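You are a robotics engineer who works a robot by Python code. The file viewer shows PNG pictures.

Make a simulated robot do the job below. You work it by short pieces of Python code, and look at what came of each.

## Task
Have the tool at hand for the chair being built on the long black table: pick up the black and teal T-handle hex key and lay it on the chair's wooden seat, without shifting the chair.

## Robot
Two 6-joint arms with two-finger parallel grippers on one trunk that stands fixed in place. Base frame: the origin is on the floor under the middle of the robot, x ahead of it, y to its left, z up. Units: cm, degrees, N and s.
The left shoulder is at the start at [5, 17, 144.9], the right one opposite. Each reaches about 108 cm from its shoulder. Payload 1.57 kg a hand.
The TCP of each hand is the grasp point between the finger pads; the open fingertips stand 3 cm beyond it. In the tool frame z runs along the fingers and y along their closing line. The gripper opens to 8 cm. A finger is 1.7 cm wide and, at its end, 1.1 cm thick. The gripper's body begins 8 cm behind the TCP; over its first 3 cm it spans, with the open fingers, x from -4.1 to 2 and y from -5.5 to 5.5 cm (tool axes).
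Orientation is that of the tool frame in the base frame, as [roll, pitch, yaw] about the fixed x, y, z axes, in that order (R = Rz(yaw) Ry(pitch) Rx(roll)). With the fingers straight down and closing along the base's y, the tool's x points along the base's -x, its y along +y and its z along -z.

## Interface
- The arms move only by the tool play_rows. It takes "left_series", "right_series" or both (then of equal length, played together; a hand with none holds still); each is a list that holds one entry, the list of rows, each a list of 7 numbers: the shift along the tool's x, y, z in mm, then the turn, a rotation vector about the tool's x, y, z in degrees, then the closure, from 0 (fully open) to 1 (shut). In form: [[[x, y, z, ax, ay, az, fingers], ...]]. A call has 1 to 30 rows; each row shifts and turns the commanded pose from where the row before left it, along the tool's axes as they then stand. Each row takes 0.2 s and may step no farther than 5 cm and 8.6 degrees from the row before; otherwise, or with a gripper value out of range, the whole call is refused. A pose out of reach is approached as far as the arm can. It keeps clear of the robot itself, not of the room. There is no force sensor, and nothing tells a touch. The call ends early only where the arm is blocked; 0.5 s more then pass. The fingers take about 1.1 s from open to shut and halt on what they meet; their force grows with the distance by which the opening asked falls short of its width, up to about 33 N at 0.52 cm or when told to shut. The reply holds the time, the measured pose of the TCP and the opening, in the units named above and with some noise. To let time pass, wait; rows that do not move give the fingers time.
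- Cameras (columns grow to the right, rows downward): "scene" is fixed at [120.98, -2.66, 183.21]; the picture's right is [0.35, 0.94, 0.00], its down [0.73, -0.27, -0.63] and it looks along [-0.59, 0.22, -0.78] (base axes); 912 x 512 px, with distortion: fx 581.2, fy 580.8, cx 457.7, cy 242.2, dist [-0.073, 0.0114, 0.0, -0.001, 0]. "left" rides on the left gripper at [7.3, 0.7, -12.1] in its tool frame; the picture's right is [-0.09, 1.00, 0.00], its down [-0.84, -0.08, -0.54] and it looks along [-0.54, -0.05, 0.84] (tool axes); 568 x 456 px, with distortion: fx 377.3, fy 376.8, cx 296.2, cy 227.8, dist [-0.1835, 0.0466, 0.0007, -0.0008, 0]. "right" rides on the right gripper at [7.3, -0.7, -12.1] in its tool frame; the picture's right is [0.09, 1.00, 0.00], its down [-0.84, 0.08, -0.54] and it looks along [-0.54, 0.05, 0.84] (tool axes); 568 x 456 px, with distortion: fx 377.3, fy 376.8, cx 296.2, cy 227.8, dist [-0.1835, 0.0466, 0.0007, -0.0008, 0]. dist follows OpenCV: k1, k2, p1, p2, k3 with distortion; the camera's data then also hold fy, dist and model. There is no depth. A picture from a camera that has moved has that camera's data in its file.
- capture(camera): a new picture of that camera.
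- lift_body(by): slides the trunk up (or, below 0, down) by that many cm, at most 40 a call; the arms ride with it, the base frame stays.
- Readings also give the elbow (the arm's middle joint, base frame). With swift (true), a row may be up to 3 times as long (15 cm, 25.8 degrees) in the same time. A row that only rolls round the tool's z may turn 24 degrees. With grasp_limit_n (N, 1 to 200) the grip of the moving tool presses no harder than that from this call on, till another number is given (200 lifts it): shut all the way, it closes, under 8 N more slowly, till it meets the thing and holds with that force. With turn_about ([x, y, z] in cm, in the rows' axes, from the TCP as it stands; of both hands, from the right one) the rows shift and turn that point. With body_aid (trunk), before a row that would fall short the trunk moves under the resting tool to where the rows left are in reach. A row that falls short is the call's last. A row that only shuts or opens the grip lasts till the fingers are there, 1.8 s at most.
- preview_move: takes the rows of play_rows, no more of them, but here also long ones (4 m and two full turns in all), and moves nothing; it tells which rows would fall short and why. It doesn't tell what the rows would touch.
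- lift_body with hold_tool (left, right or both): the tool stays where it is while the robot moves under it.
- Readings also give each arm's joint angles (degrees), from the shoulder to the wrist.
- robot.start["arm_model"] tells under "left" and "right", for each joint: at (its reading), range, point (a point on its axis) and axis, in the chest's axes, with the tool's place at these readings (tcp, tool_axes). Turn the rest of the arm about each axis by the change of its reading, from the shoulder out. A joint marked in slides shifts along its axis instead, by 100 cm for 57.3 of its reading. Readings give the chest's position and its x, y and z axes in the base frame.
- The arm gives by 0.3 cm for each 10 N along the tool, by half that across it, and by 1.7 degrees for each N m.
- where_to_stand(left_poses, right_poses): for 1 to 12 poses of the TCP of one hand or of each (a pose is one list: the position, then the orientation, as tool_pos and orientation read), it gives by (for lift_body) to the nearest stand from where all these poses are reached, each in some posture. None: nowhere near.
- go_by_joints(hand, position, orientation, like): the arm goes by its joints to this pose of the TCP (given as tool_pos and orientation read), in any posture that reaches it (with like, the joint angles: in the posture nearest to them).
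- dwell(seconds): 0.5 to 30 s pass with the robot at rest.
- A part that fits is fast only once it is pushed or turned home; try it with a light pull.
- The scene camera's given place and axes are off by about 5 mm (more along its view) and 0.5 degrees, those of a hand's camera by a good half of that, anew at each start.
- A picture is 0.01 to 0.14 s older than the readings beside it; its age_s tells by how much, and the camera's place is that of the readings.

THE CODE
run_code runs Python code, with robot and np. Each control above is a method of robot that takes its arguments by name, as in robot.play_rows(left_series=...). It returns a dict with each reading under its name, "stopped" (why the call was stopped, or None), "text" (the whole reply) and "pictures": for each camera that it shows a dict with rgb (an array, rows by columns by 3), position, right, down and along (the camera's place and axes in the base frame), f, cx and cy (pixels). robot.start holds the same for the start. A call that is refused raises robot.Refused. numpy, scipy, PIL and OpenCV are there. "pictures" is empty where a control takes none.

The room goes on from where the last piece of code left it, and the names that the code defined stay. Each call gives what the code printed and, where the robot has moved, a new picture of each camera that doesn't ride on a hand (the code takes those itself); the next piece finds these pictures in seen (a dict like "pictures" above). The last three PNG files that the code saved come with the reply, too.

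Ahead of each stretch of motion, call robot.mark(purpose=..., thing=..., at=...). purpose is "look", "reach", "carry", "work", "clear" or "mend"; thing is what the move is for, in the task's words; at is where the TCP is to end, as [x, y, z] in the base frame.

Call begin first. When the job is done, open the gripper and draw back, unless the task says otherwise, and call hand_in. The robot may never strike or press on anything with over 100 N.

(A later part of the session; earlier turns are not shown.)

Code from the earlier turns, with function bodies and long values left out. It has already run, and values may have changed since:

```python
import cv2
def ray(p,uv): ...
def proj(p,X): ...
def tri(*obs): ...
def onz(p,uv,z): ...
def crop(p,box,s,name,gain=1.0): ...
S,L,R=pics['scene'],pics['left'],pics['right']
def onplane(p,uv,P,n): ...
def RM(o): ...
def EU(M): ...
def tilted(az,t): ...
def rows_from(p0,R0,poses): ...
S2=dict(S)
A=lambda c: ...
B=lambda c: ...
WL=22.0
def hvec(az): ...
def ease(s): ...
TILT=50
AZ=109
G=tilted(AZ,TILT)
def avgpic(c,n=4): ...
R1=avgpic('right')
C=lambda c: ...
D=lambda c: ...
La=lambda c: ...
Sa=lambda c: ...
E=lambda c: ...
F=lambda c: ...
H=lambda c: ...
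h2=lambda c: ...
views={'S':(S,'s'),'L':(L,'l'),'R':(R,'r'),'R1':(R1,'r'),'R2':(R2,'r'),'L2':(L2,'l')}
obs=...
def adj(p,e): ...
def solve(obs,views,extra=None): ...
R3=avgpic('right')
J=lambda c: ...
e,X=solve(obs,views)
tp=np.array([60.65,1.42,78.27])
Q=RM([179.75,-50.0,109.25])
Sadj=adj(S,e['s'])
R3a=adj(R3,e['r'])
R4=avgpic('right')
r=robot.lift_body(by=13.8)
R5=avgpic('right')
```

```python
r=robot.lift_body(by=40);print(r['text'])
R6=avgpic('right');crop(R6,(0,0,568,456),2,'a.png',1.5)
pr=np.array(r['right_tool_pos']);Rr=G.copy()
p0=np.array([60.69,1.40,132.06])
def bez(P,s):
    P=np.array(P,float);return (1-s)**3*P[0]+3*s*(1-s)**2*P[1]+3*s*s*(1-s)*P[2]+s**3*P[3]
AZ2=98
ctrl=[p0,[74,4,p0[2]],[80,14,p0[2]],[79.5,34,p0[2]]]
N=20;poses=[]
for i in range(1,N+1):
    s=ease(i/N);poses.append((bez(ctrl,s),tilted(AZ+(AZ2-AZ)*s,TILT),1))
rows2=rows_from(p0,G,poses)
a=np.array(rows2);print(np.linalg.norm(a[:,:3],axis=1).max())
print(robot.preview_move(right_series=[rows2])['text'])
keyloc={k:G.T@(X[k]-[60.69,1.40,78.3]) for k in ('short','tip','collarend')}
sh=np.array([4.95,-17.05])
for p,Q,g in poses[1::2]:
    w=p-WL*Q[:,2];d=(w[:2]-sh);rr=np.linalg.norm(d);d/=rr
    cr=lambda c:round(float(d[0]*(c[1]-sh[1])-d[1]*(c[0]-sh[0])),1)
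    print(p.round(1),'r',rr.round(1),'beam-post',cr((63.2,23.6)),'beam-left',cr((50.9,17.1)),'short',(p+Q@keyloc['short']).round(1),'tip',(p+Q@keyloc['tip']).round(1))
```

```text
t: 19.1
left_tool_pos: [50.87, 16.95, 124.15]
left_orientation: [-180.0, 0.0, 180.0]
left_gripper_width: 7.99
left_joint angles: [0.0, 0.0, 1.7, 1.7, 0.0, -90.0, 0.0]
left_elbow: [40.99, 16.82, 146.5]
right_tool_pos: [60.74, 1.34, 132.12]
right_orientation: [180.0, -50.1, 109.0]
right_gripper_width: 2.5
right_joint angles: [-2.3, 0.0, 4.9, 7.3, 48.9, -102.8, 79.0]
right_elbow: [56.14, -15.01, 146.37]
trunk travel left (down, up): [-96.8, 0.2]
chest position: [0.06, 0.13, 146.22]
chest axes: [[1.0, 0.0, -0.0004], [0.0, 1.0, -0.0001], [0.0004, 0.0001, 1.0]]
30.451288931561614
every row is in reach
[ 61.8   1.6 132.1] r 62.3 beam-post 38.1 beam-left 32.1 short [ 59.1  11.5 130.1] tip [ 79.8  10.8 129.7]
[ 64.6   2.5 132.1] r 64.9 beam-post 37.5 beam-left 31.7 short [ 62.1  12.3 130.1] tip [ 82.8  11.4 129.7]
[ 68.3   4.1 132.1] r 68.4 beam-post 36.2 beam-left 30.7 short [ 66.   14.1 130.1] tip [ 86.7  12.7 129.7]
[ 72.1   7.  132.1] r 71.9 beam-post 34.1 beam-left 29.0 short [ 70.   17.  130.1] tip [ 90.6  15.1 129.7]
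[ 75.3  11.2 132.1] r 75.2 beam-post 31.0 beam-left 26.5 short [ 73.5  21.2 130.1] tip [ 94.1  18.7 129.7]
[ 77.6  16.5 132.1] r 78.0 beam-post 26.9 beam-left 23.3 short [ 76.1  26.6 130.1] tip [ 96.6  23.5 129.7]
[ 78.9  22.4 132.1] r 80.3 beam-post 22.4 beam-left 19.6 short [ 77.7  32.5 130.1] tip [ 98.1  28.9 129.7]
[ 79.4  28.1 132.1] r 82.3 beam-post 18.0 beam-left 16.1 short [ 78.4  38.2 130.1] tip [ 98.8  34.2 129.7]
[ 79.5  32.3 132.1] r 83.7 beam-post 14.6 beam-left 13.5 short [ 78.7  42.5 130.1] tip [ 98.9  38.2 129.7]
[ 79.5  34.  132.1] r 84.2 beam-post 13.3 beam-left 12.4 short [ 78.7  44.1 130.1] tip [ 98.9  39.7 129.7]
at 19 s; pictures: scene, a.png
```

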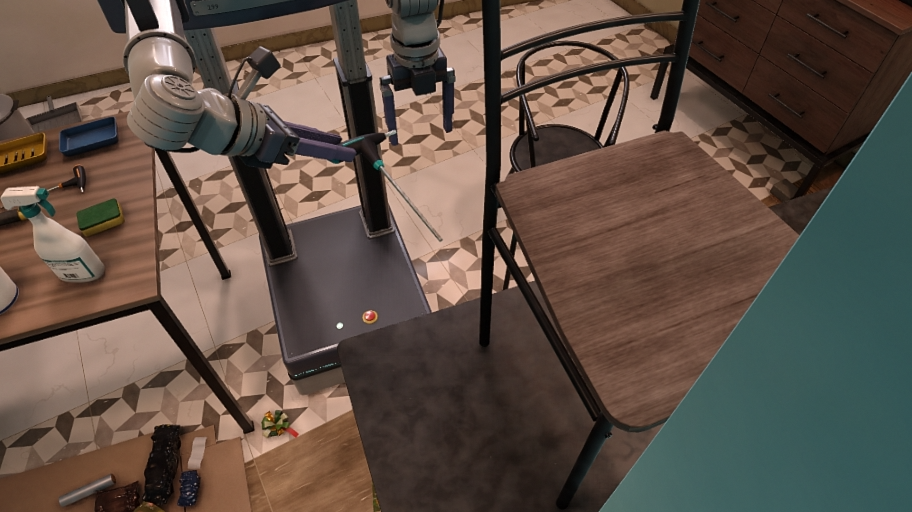

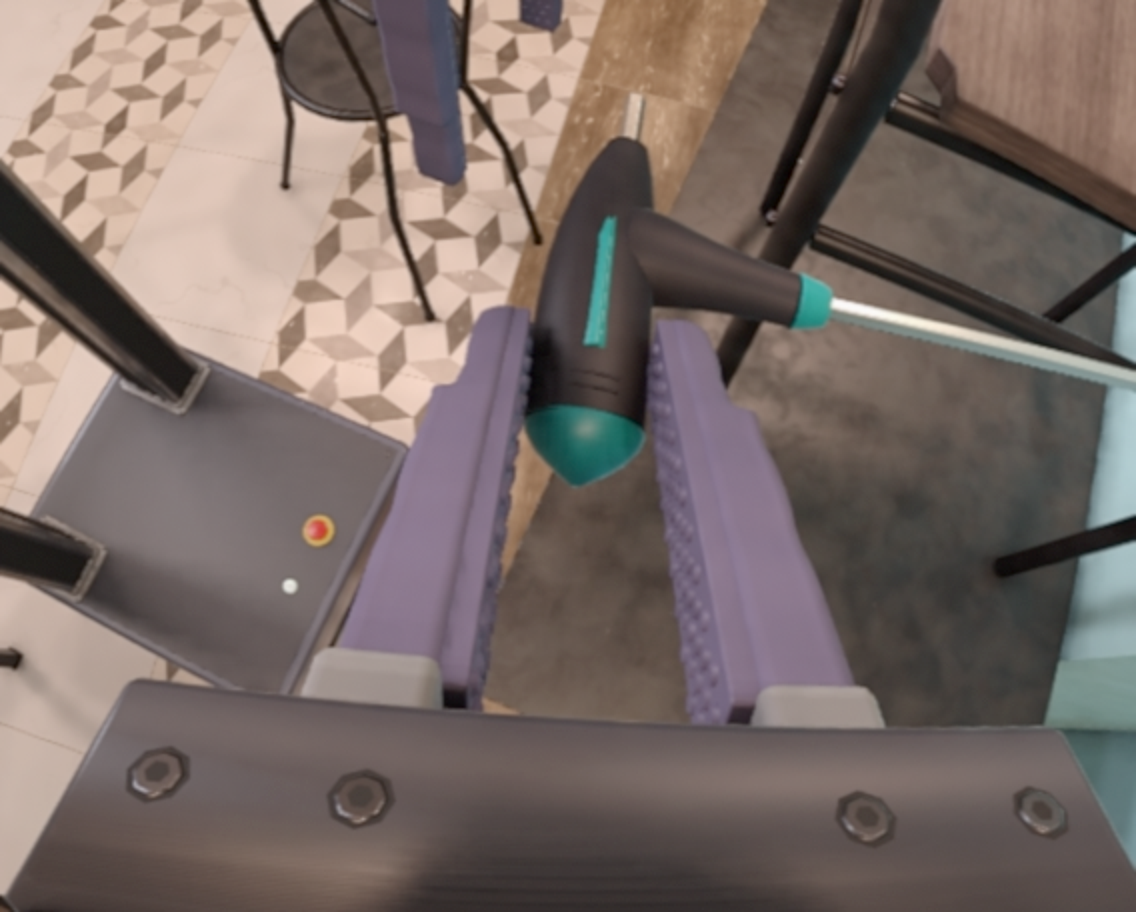

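```python
Sadj=adj(S,e['s']);R1a=adj(R1,e['r'])
o,d1=ray(Sadj,B((158,1103)));_,d2=ray(Sadj,(530+462/6-.5,350+358/6-.5))
nS=np.cross(d1,d2)
for c in [(615,250),(900,405),(1170,560)]: print(onplane(R1a,C(c),o,nS))
print(onz(Sadj,(530+462/6-.5,350+358/6-.5),124.55),onz(Sadj,(799,235),124.55),onz(Sadj,A((362,923)),124.55),onz(Sadj,(668,417),124.55))
```

```text
[ 68.05  22.87 124.59]
[ 71.65  22.7  124.5 ]
[ 75.21  22.52 124.43]
[103.45  20.87 124.55] [ 91.32  57.87 124.55] [ 67.52  54.85 124.55] [106.63  26.61 124.55]
at 19 s; pictures: none, as the robot has not moved
```

```python
robot.mark(purpose='carry',thing='black and teal T-handle hex key',at=[79.5,34,127.4])
r=robot.play_rows(right_series=[rows2]);print(r['text'])
R7=avgpic('right');crop(R7,(0,0,568,456),2,'a.png',1.2)
S7=avgpic('scene');crop(S7,(440,100,800,450),3,'b.png',1.2)
```

```text
t: 24.3
left_tool_pos: [50.91, 16.99, 124.19]
left_orientation: [-180.0, 0.0, 180.0]
left_gripper_width: 7.99
left_joint angles: [0.0, 0.0, 1.7, 1.7, 0.0, -90.0, 0.0]
left_elbow: [40.99, 16.82, 146.5]
right_tool_pos: [79.42, 34.01, 132.0]
right_orientation: [180.0, -50.2, 98.1]
right_gripper_width: 2.5
right_joint angles: [-24.0, 0.0, 11.6, 13.6, 49.2, -77.9, 100.2]
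right_elbow: [72.48, 13.31, 146.5]
right joints allow a turn about the tool's z of: [70.0, -270.0]
trunk travel left (down, up): [-96.8, 0.2]
chest position: [-0.01, 0.14, 146.24]
chest axes: [[1.0, 0.0, -0.0006], [0.0, 1.0, -0.0005], [0.0006, 0.0005, 1.0]]
at 24 s; pictures: scene, a.png, b.png
```

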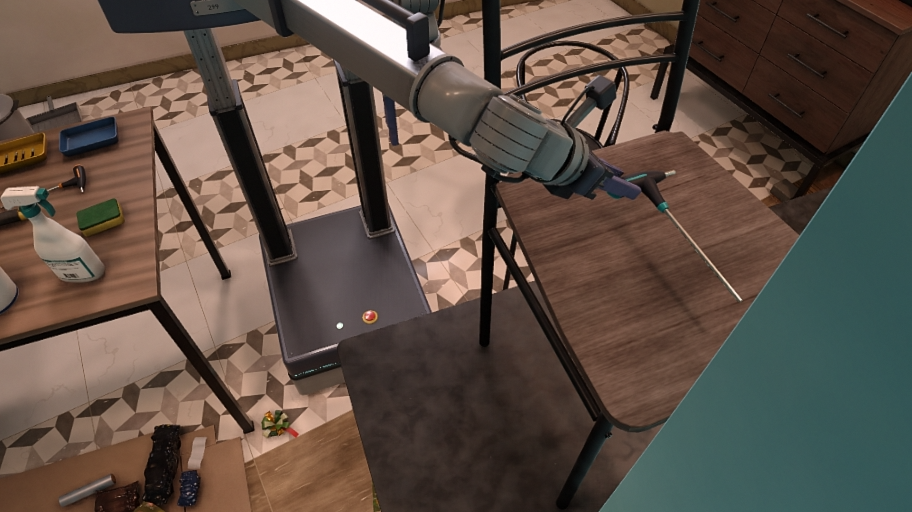

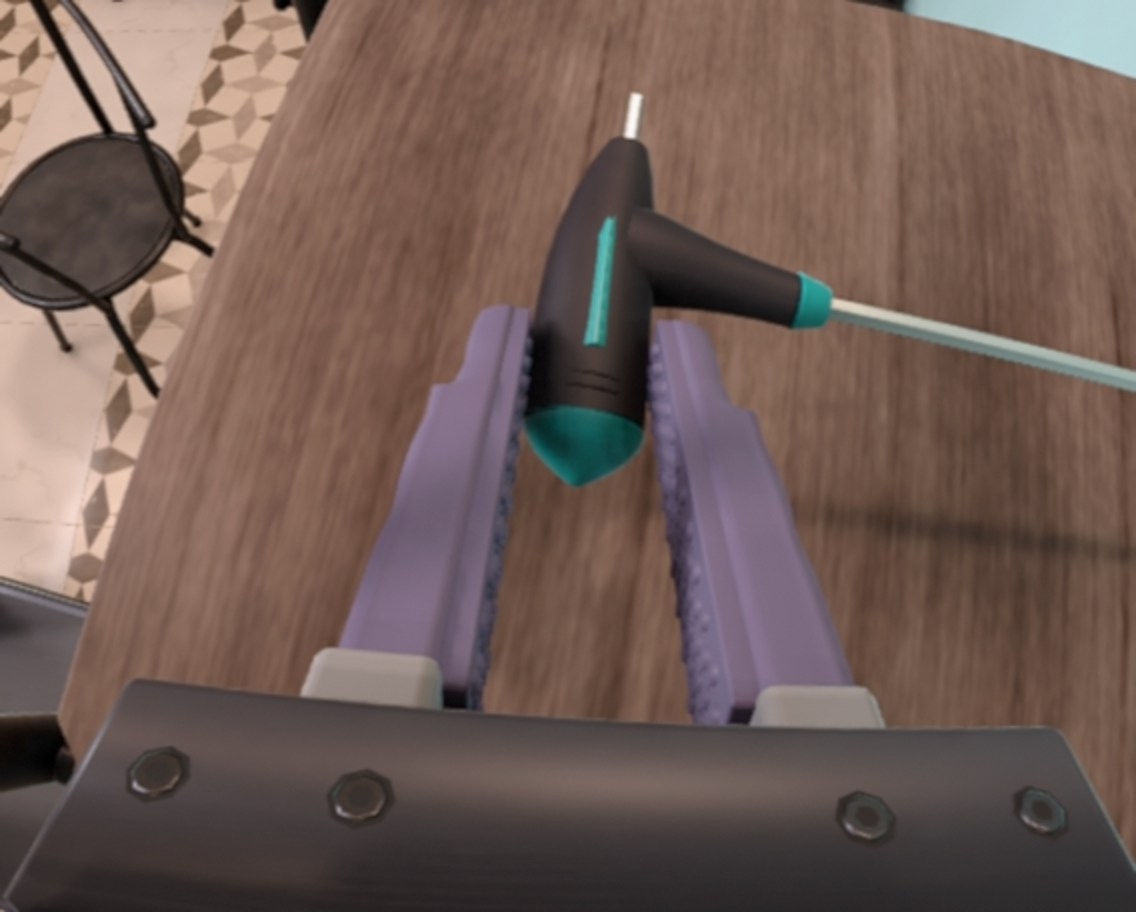

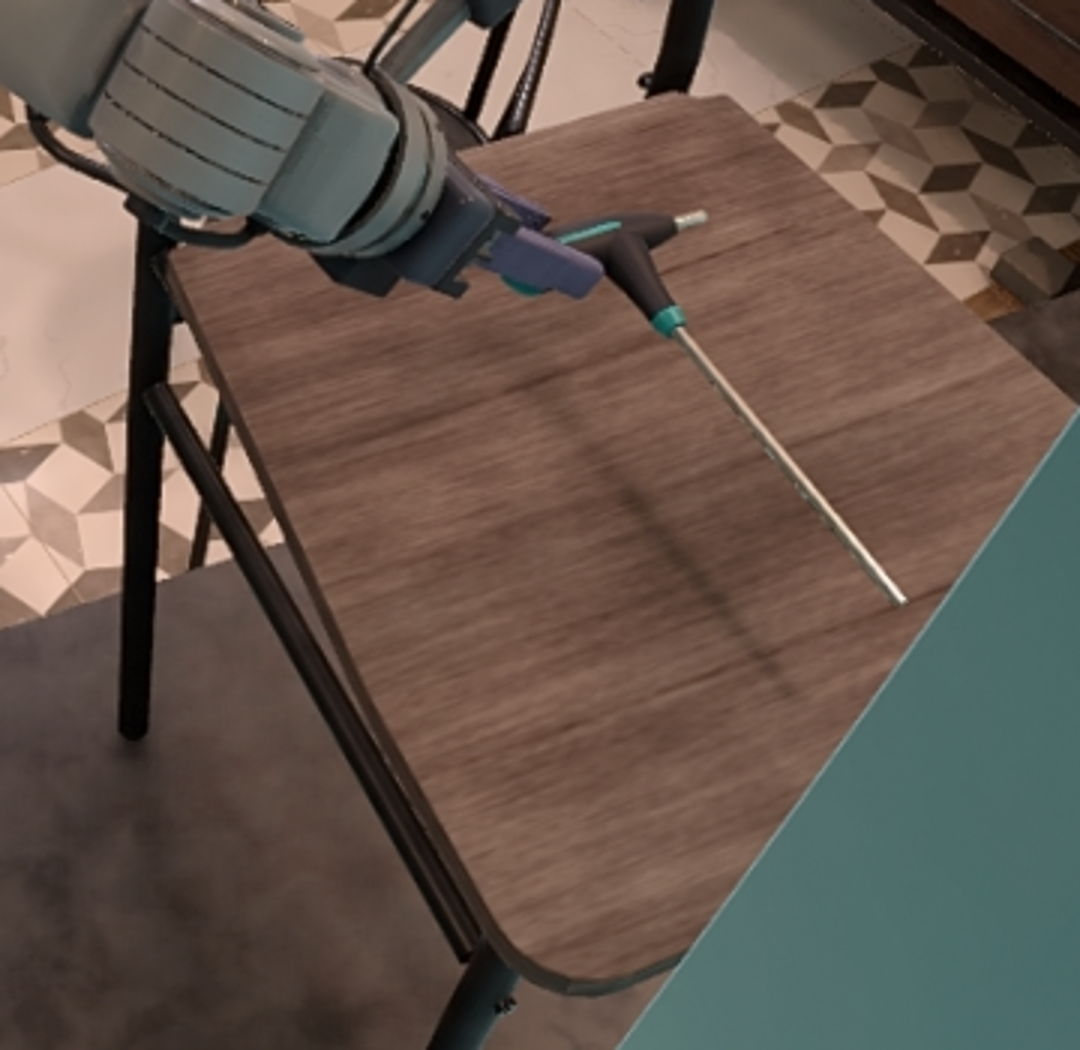

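```python
from scipy.ndimage import map_coordinates, gaussian_filter
Sb=lambda c:(440+c[0]/3-.5,100+c[1]/3-.5)
views['S7']=(S7,'s');views['R7']=(R7,'r');views['R6']=(R6,'r')
obs2=dict(obs)
obs2['k_short']={'S7':Sb((707,216)),'R7':h2((637,95))}
obs2['k_base']={'S7':Sb((675,223)),'R7':h2((631,140))}
obs2['k_collar']={'S7':Sb((677,329)),'R7':h2((831,309))}
obs2['k_stripeB']={'S7':Sb((620,224)),'R7':h2((610,218))}
obs2['n2']=dict(obs['n2'],R7=h2((57,715)),R6=h2((941,47)))
obs2['n1']=dict(obs['n1'],R6=h2((957,97)))
e2,X2=solve(obs2,views)
def ortho(p,xs,ys,z):
    gx,gy=np.meshgrid(xs,ys);P=np.stack([gx.ravel(),gy.ravel(),np.broadcast_to(z,gx.shape).ravel()],1)
    uv=proj(p,P);g=p['rgb'].astype(float).mean(2)
    return map_coordinates(g,[uv[:,1],uv[:,0]],order=1).reshape(gx.shape)
def hp(a): return gaussian_filter(a,1.2)-gaussian_filter(a,8)
Sa_,Ra_=adj(S2,e2['s']),adj(R7,e2['r'])
for (x0,x1,y0,y1) in [(68,75,30,40),(68,75,42,52),(80,88,46,54),(88,96,46,54),(86,94,27,33),(86,96,35,39)]:
    xs=np.arange(x0,x1,.05);ys=np.arange(y0,y1,.05);sc=[]
    zs=np.arange(122.5,126.5,.05)
    for z in zs:
        a=hp(ortho(Sa_,xs,ys,z));b=hp(ortho(Ra_,xs,ys,z));sc.append((a*b).sum()/np.sqrt((a*a).sum()*(b*b).sum()))
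    i=int(np.argmax(sc));print((x0,x1,y0,y1),round(zs[i],2),round(sc[i],2))
```

```text
{'s': array([-0.05,  0.03, -0.68,  0.13, -0.13, -0.32]), 'l': array([0.01, 0.21, 0.13, 0.27, 0.23, 0.08]), 'r': array([-0.06,  0.25,  0.48, -0.11,  0.25, -0.29])} cost 17.802069489678523
short [58.04 11.16 76.12] [0.12 0.15 0.21]
shortbase [58.46  9.4  76.37] [0.12 0.15 0.22]
collarend [64.62  7.19 76.09] [0.11 0.15 0.23]
tip [78.79 10.71 75.74] [0.11 0.15 0.26]
stripeA [60.    3.16 77.62] [0.12 0.16 0.27]
stripeB [59.09  6.45 77.21] [0.12 0.16 0.24]
spot [65.96  3.77 75.32] [0.13 0.16 0.29]
foot [66.28 23.62 75.2 ] [0.17 0.19 0.3 ]
n1 [ 68.04  22.83 124.45] [0.11 0.18 0.21]
n2 [ 66.84  25.28 124.46] [0.11 0.16 0.2 ]
k_short [ 78.58  44.64 129.25] [0.13 0.29 0.3 ]
k_base [ 78.72  42.73 129.59] [0.13 0.27 0.3 ]
k_collar [ 84.33  39.07 129.64] [0.12 0.2  0.25]
k_stripeB [ 78.71  39.52 130.53] [0.12 0.24 0.29]
(68, 75, 30, 40) 124.3 0.75
(68, 75, 42, 52) 124.15 0.94
(80, 88, 46, 54) 124.25 0.97
(88, 96, 46, 54) 124.25 0.69
(86, 94, 27, 33) 124.4 0.13
(86, 96, 35, 39) 124.35 0.75
at 24 s; pictures: none, as the robot has not moved
```

```python
r=robot.lift_body(by=-4.65);print(r['text'])
R8=avgpic('right');crop(R8,(0,0,568,456),2,'a.png',1.2)
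S8=avgpic('scene');crop(S8,(560,150,780,350),5,'b.png',1.2)
```

```text
t: 25.6
left_tool_pos: [51.03, 17.0, 119.59]
left_orientation: [-180.0, 0.1, 180.0]
left_gripper_width: 7.99
left_joint angles: [0.0, 0.0, 1.7, 1.7, 0.0, -90.0, 0.0]
left_elbow: [40.93, 17.4, 141.46]
right_tool_pos: [79.44, 34.08, 127.68]
right_orientation: [179.9, -51.0, 98.1]
right_gripper_width: 2.5
right_joint angles: [-23.9, 0.0, 11.6, 13.6, 49.9, -77.7, 100.1]
right_elbow: [72.83, 13.29, 141.59]
trunk travel left (down, up): [-92.2, 4.8]
chest position: [0.07, -0.08, 141.6]
chest axes: [[1.0, 0.0, -0.0002], [0.0, 1.0, -0.0003], [0.0002, 0.0003, 1.0]]
at 26 s; pictures: scene, a.png, b.png
```

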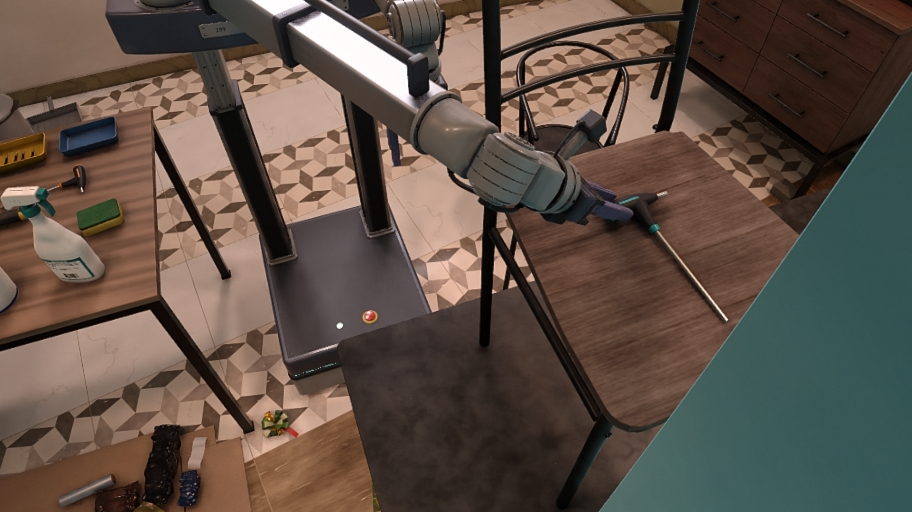

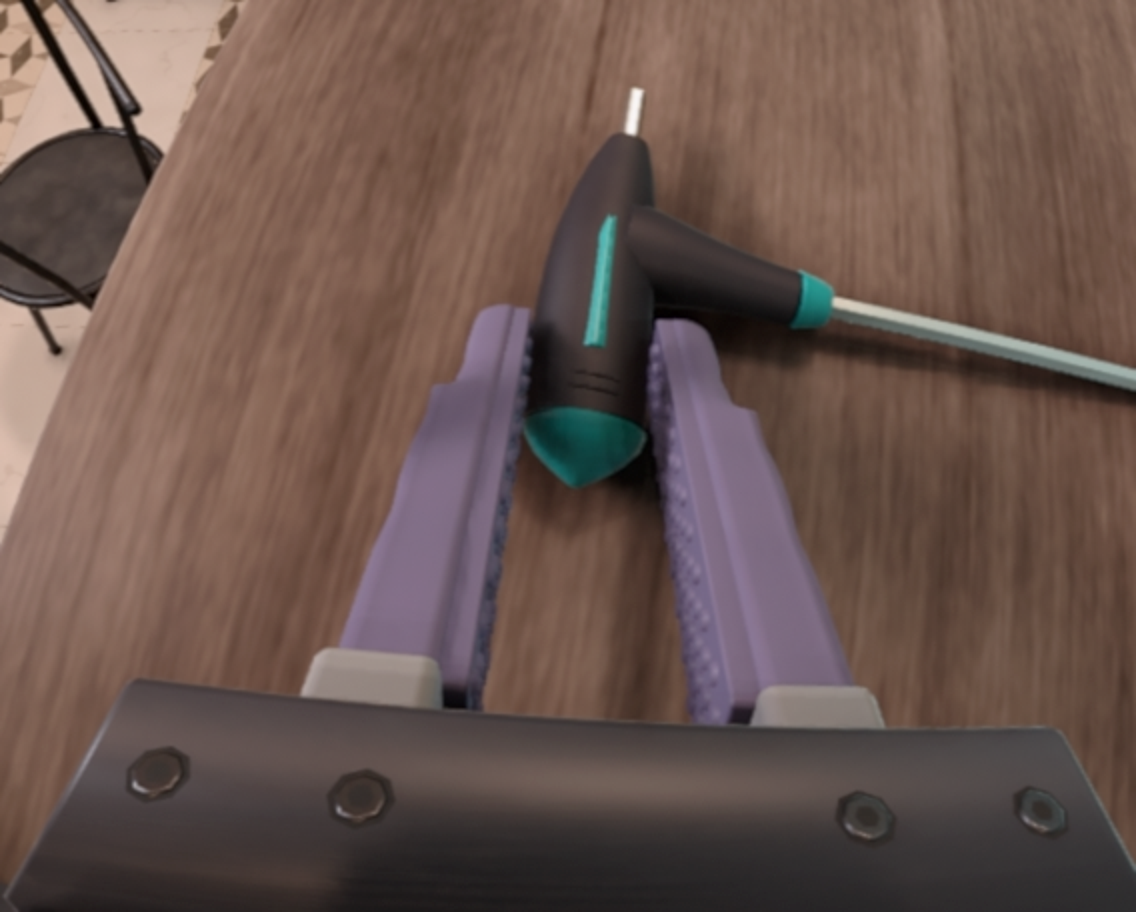

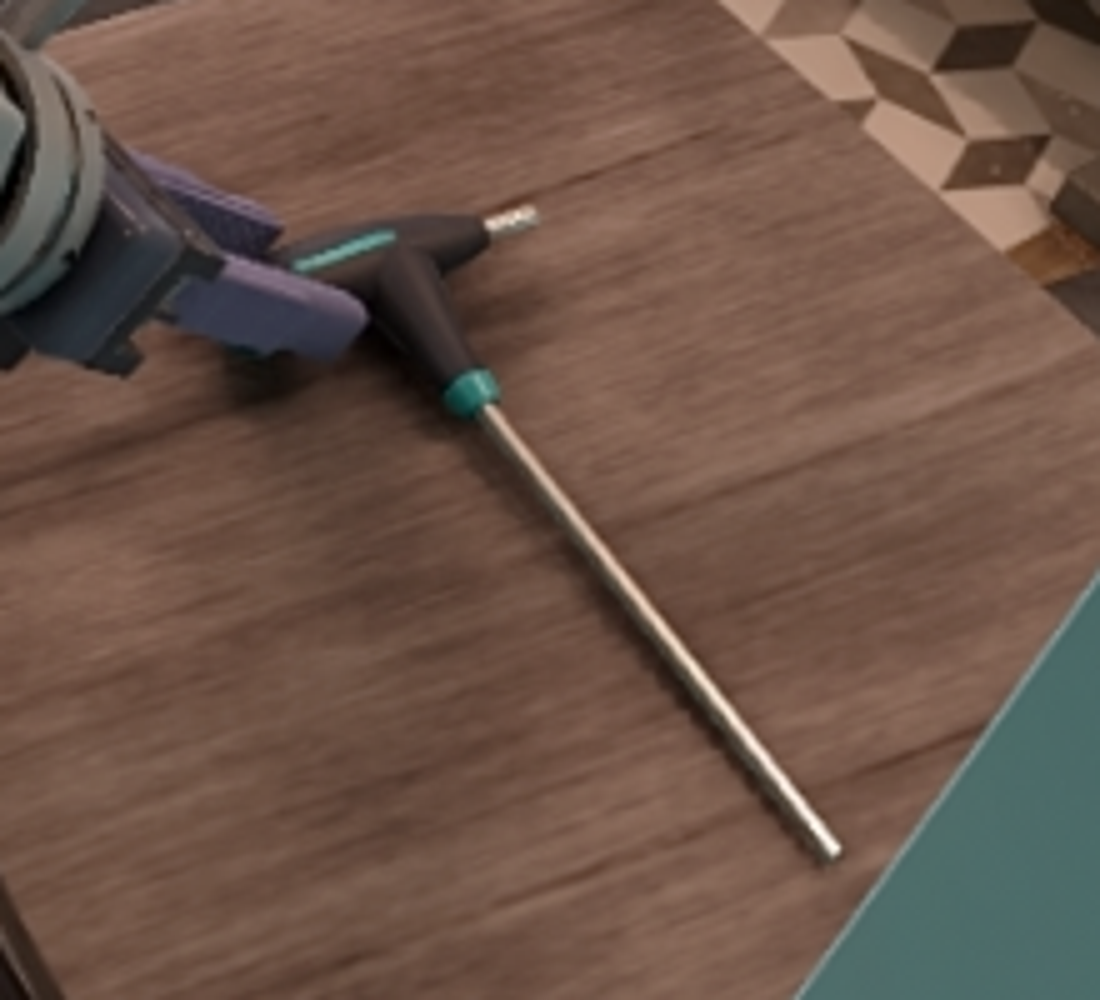

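```python
robot.mark(purpose='clear',thing='black and teal T-handle hex key',at=[79.5,10,132.2])
pc=np.array([79.5,34,127.41]);Qc=tilted(AZ2,TILT);Qn=tilted(AZ2,TILT+0.8)
pn=pc.copy();pn[2]+=WL*(Qn[2,2]-Qc[2,2])
rw=rows_from(pc,Qc,[(pn,Qn,1),(pn,Qn,0.28)])
r=robot.play_rows(right_series=[rw]);print(r['text'])
R9=avgpic('right',2);crop(R9,(0,0,568,456),2,'a.png',1.2)
if r['right_gripper_width']>5 and not r['stopped']:
    r=robot.lift_body(by=4.6);print(r['text'])
R10=avgpic('right',2);crop(R10,(0,0,568,456),2,'b.png',1.2)
```

```text
t: 27.3
left_tool_pos: [51.07, 17.02, 119.55]
left_orientation: [-180.0, 0.0, 180.0]
left_gripper_width: 7.99
left_joint angles: [0.0, 0.0, 1.7, 1.7, 0.0, -90.0, 0.0]
left_elbow: [40.93, 17.4, 141.46]
right_tool_pos: [79.48, 34.07, 127.57]
right_orientation: [-179.9, -50.9, 98.1]
right_gripper_width: 5.81
right_joint angles: [-23.9, 0.0, 11.6, 13.6, 49.9, -77.7, 100.1]
right_elbow: [72.83, 13.29, 141.59]
right joints allow a turn about the tool's z of: [70.0, -270.0]
trunk travel left (down, up): [-92.2, 4.8]
chest position: [0.12, -0.05, 141.59]
chest axes: [[1.0, 0.0, -0.0006], [0.0, 1.0, -0.0005], [0.0006, 0.0005, 1.0]]
t: 28.4
left_tool_pos: [50.89, 17.11, 124.1]
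left_orientation: [-180.0, 0.0, 180.0]
left_gripper_width: 7.99
left_joint angles: [0.0, 0.0, 1.7, 1.7, 0.0, -90.0, 0.0]
left_elbow: [40.94, 16.91, 146.34]
right_tool_pos: [79.58, 34.08, 132.2]
right_orientation: [180.0, -51.1, 98.0]
right_gripper_width: 5.81
right_joint angles: [-23.9, 0.0, 11.6, 13.6, 49.9, -77.7, 100.1]
right_elbow: [72.42, 13.18, 146.2]
trunk travel left (down, up): [-96.8, 0.2]
chest position: [0.05, 0.08, 146.25]
chest axes: [[1.0, 0.0, -0.0007], [0.0, 1.0, -0.0005], [0.0007, 0.0005, 1.0]]
at 28 s; pictures: scene, a.png, b.png
```

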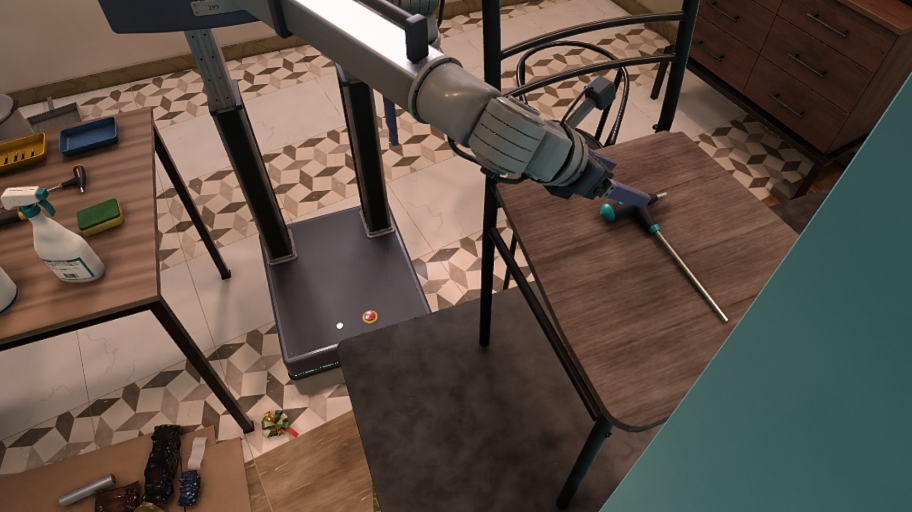

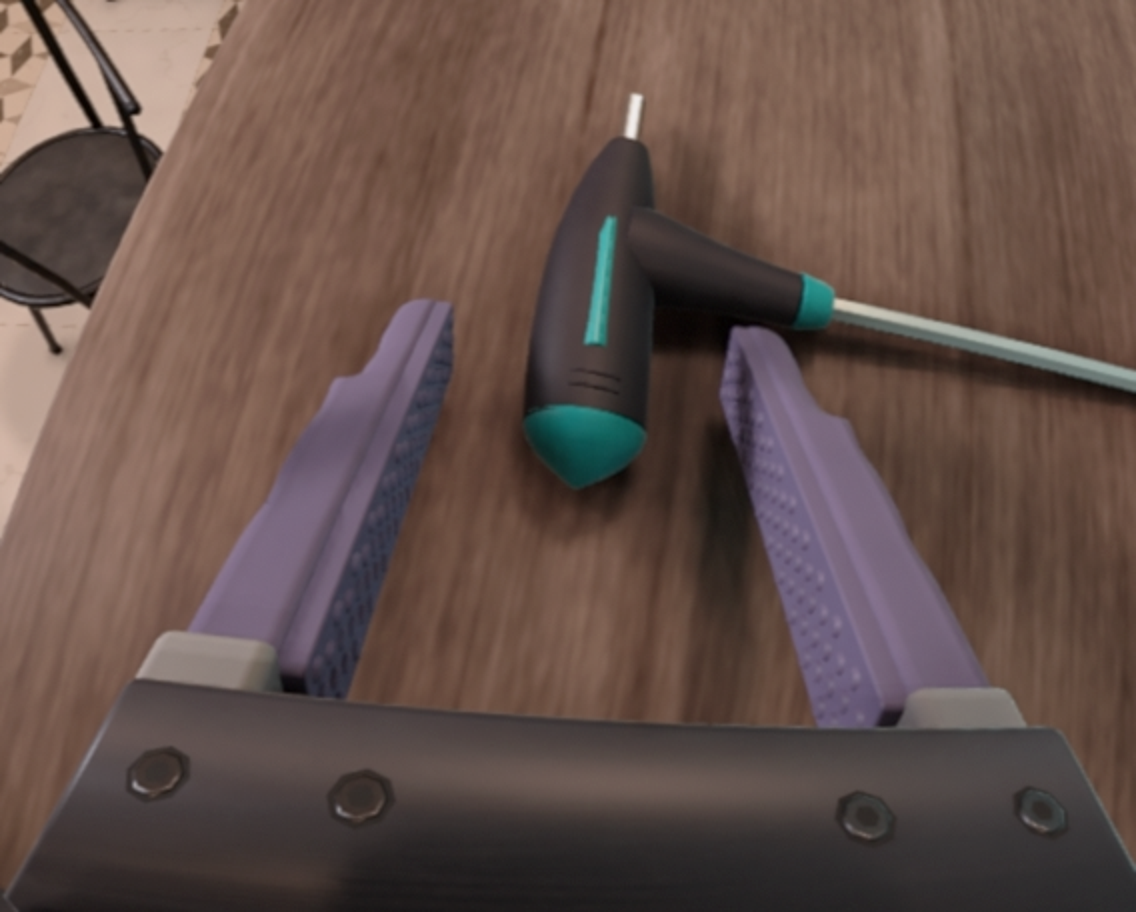

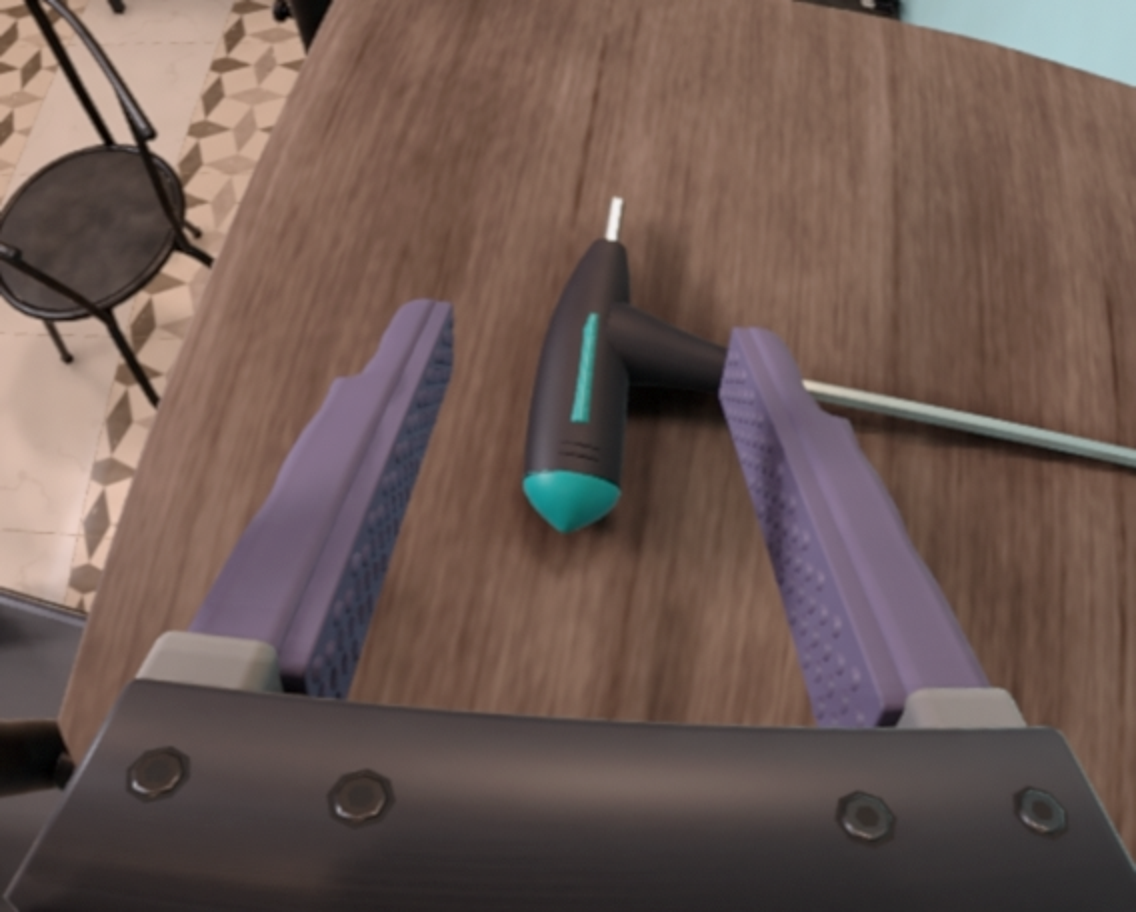

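```python
p0=np.array([79.5,34,132.25]);N=12
poses=[(p0+np.array([0,-24,0])*ease(i/N),Qn,0.28*(1-ease(i/N))) for i in range(1,N+1)]
r=robot.play_rows(right_series=[rows_from(p0,Qn,poses)]);print(r['text'])
S9=avgpic('scene',5)
g0=S2['rgb'].astype(np.float32).mean(2);g1=S9['rgb'].astype(np.float32).mean(2)
for nm,(x0,y0,x1,y1) in dict(rear_foot=(470,325,500,355),front_foot=(548,485,585,511),seat_front=(595,395,660,440),seat_far=(650,110,700,150),top_bar=(660,5,705,70)).items():
    w=np.eye(2,3,dtype=np.float32)
    try:
        cc,w=cv2.findTransformECC(g0[y0:y1,x0:x1].copy(),g1[y0:y1,x0:x1].copy(),w,cv2.MOTION_TRANSLATION);print(nm,w[:,2].round(2),round(cc,3))
    except Exception as ex: print(nm,'no match')
crop(S9,(440,100,820,450),3,'a.png',1.2)
```

```text
t: 31.6
left_tool_pos: [50.89, 17.06, 124.11]
left_orientation: [-180.0, 0.0, 180.0]
left_gripper_width: 7.99
left_joint angles: [0.0, 0.0, 1.7, 1.7, 0.0, -90.0, 0.0]
left_elbow: [40.94, 16.91, 146.34]
right_tool_pos: [79.48, 10.02, 132.26]
right_orientation: [-179.6, -50.8, 97.5]
right_gripper_width: 7.96
right_joint angles: [-7.6, 0.0, 9.8, 11.7, 50.8, -90.3, 90.0]
right_elbow: [71.83, -8.11, 146.28]
right joints allow a turn about the tool's z of: [80.0, -260.0]
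trunk travel left (down, up): [-96.8, 0.2]
chest position: [0.04, 0.03, 146.25]
chest axes: [[1.0, 0.0, -0.0006], [0.0, 1.0, -0.0002], [0.0006, 0.0002, 1.0]]
rear_foot [0.02 0.05] 0.998
front_foot [0.03 0.02] 0.999
seat_front [0. 0.] 1.0
seat_far [0.   0.01] 1.0
top_bar [-0.01 -0.  ] 1.0
at 32 s; pictures: scene, a.png
```

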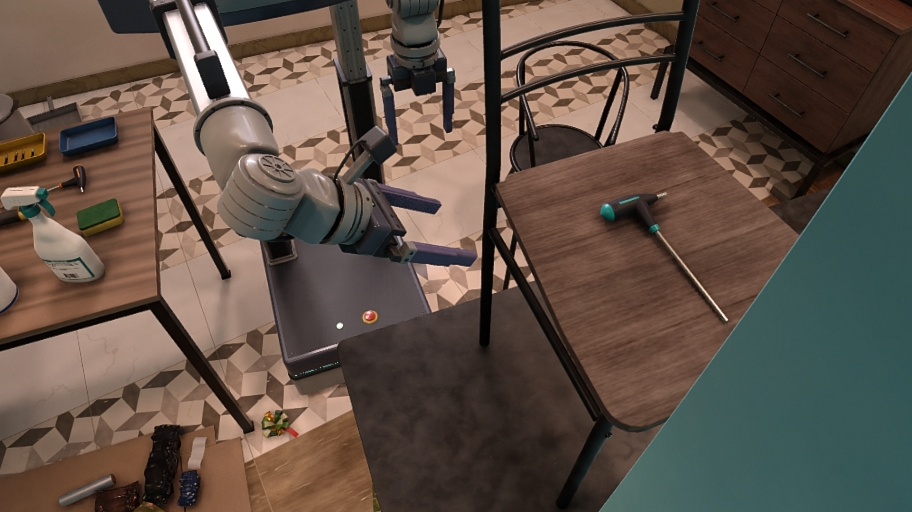

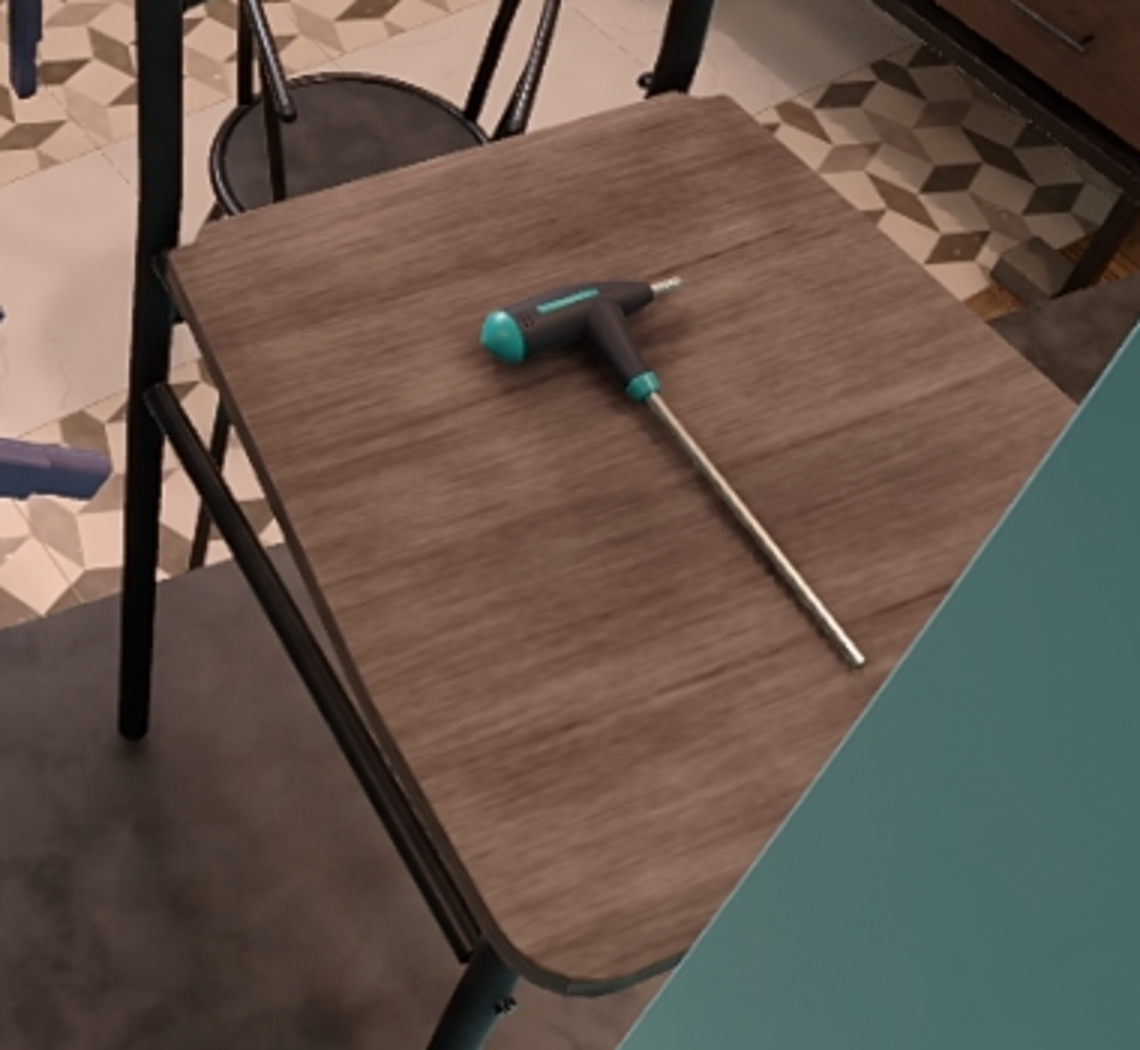

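Request:
hand_in()

```text
Handed in.
```

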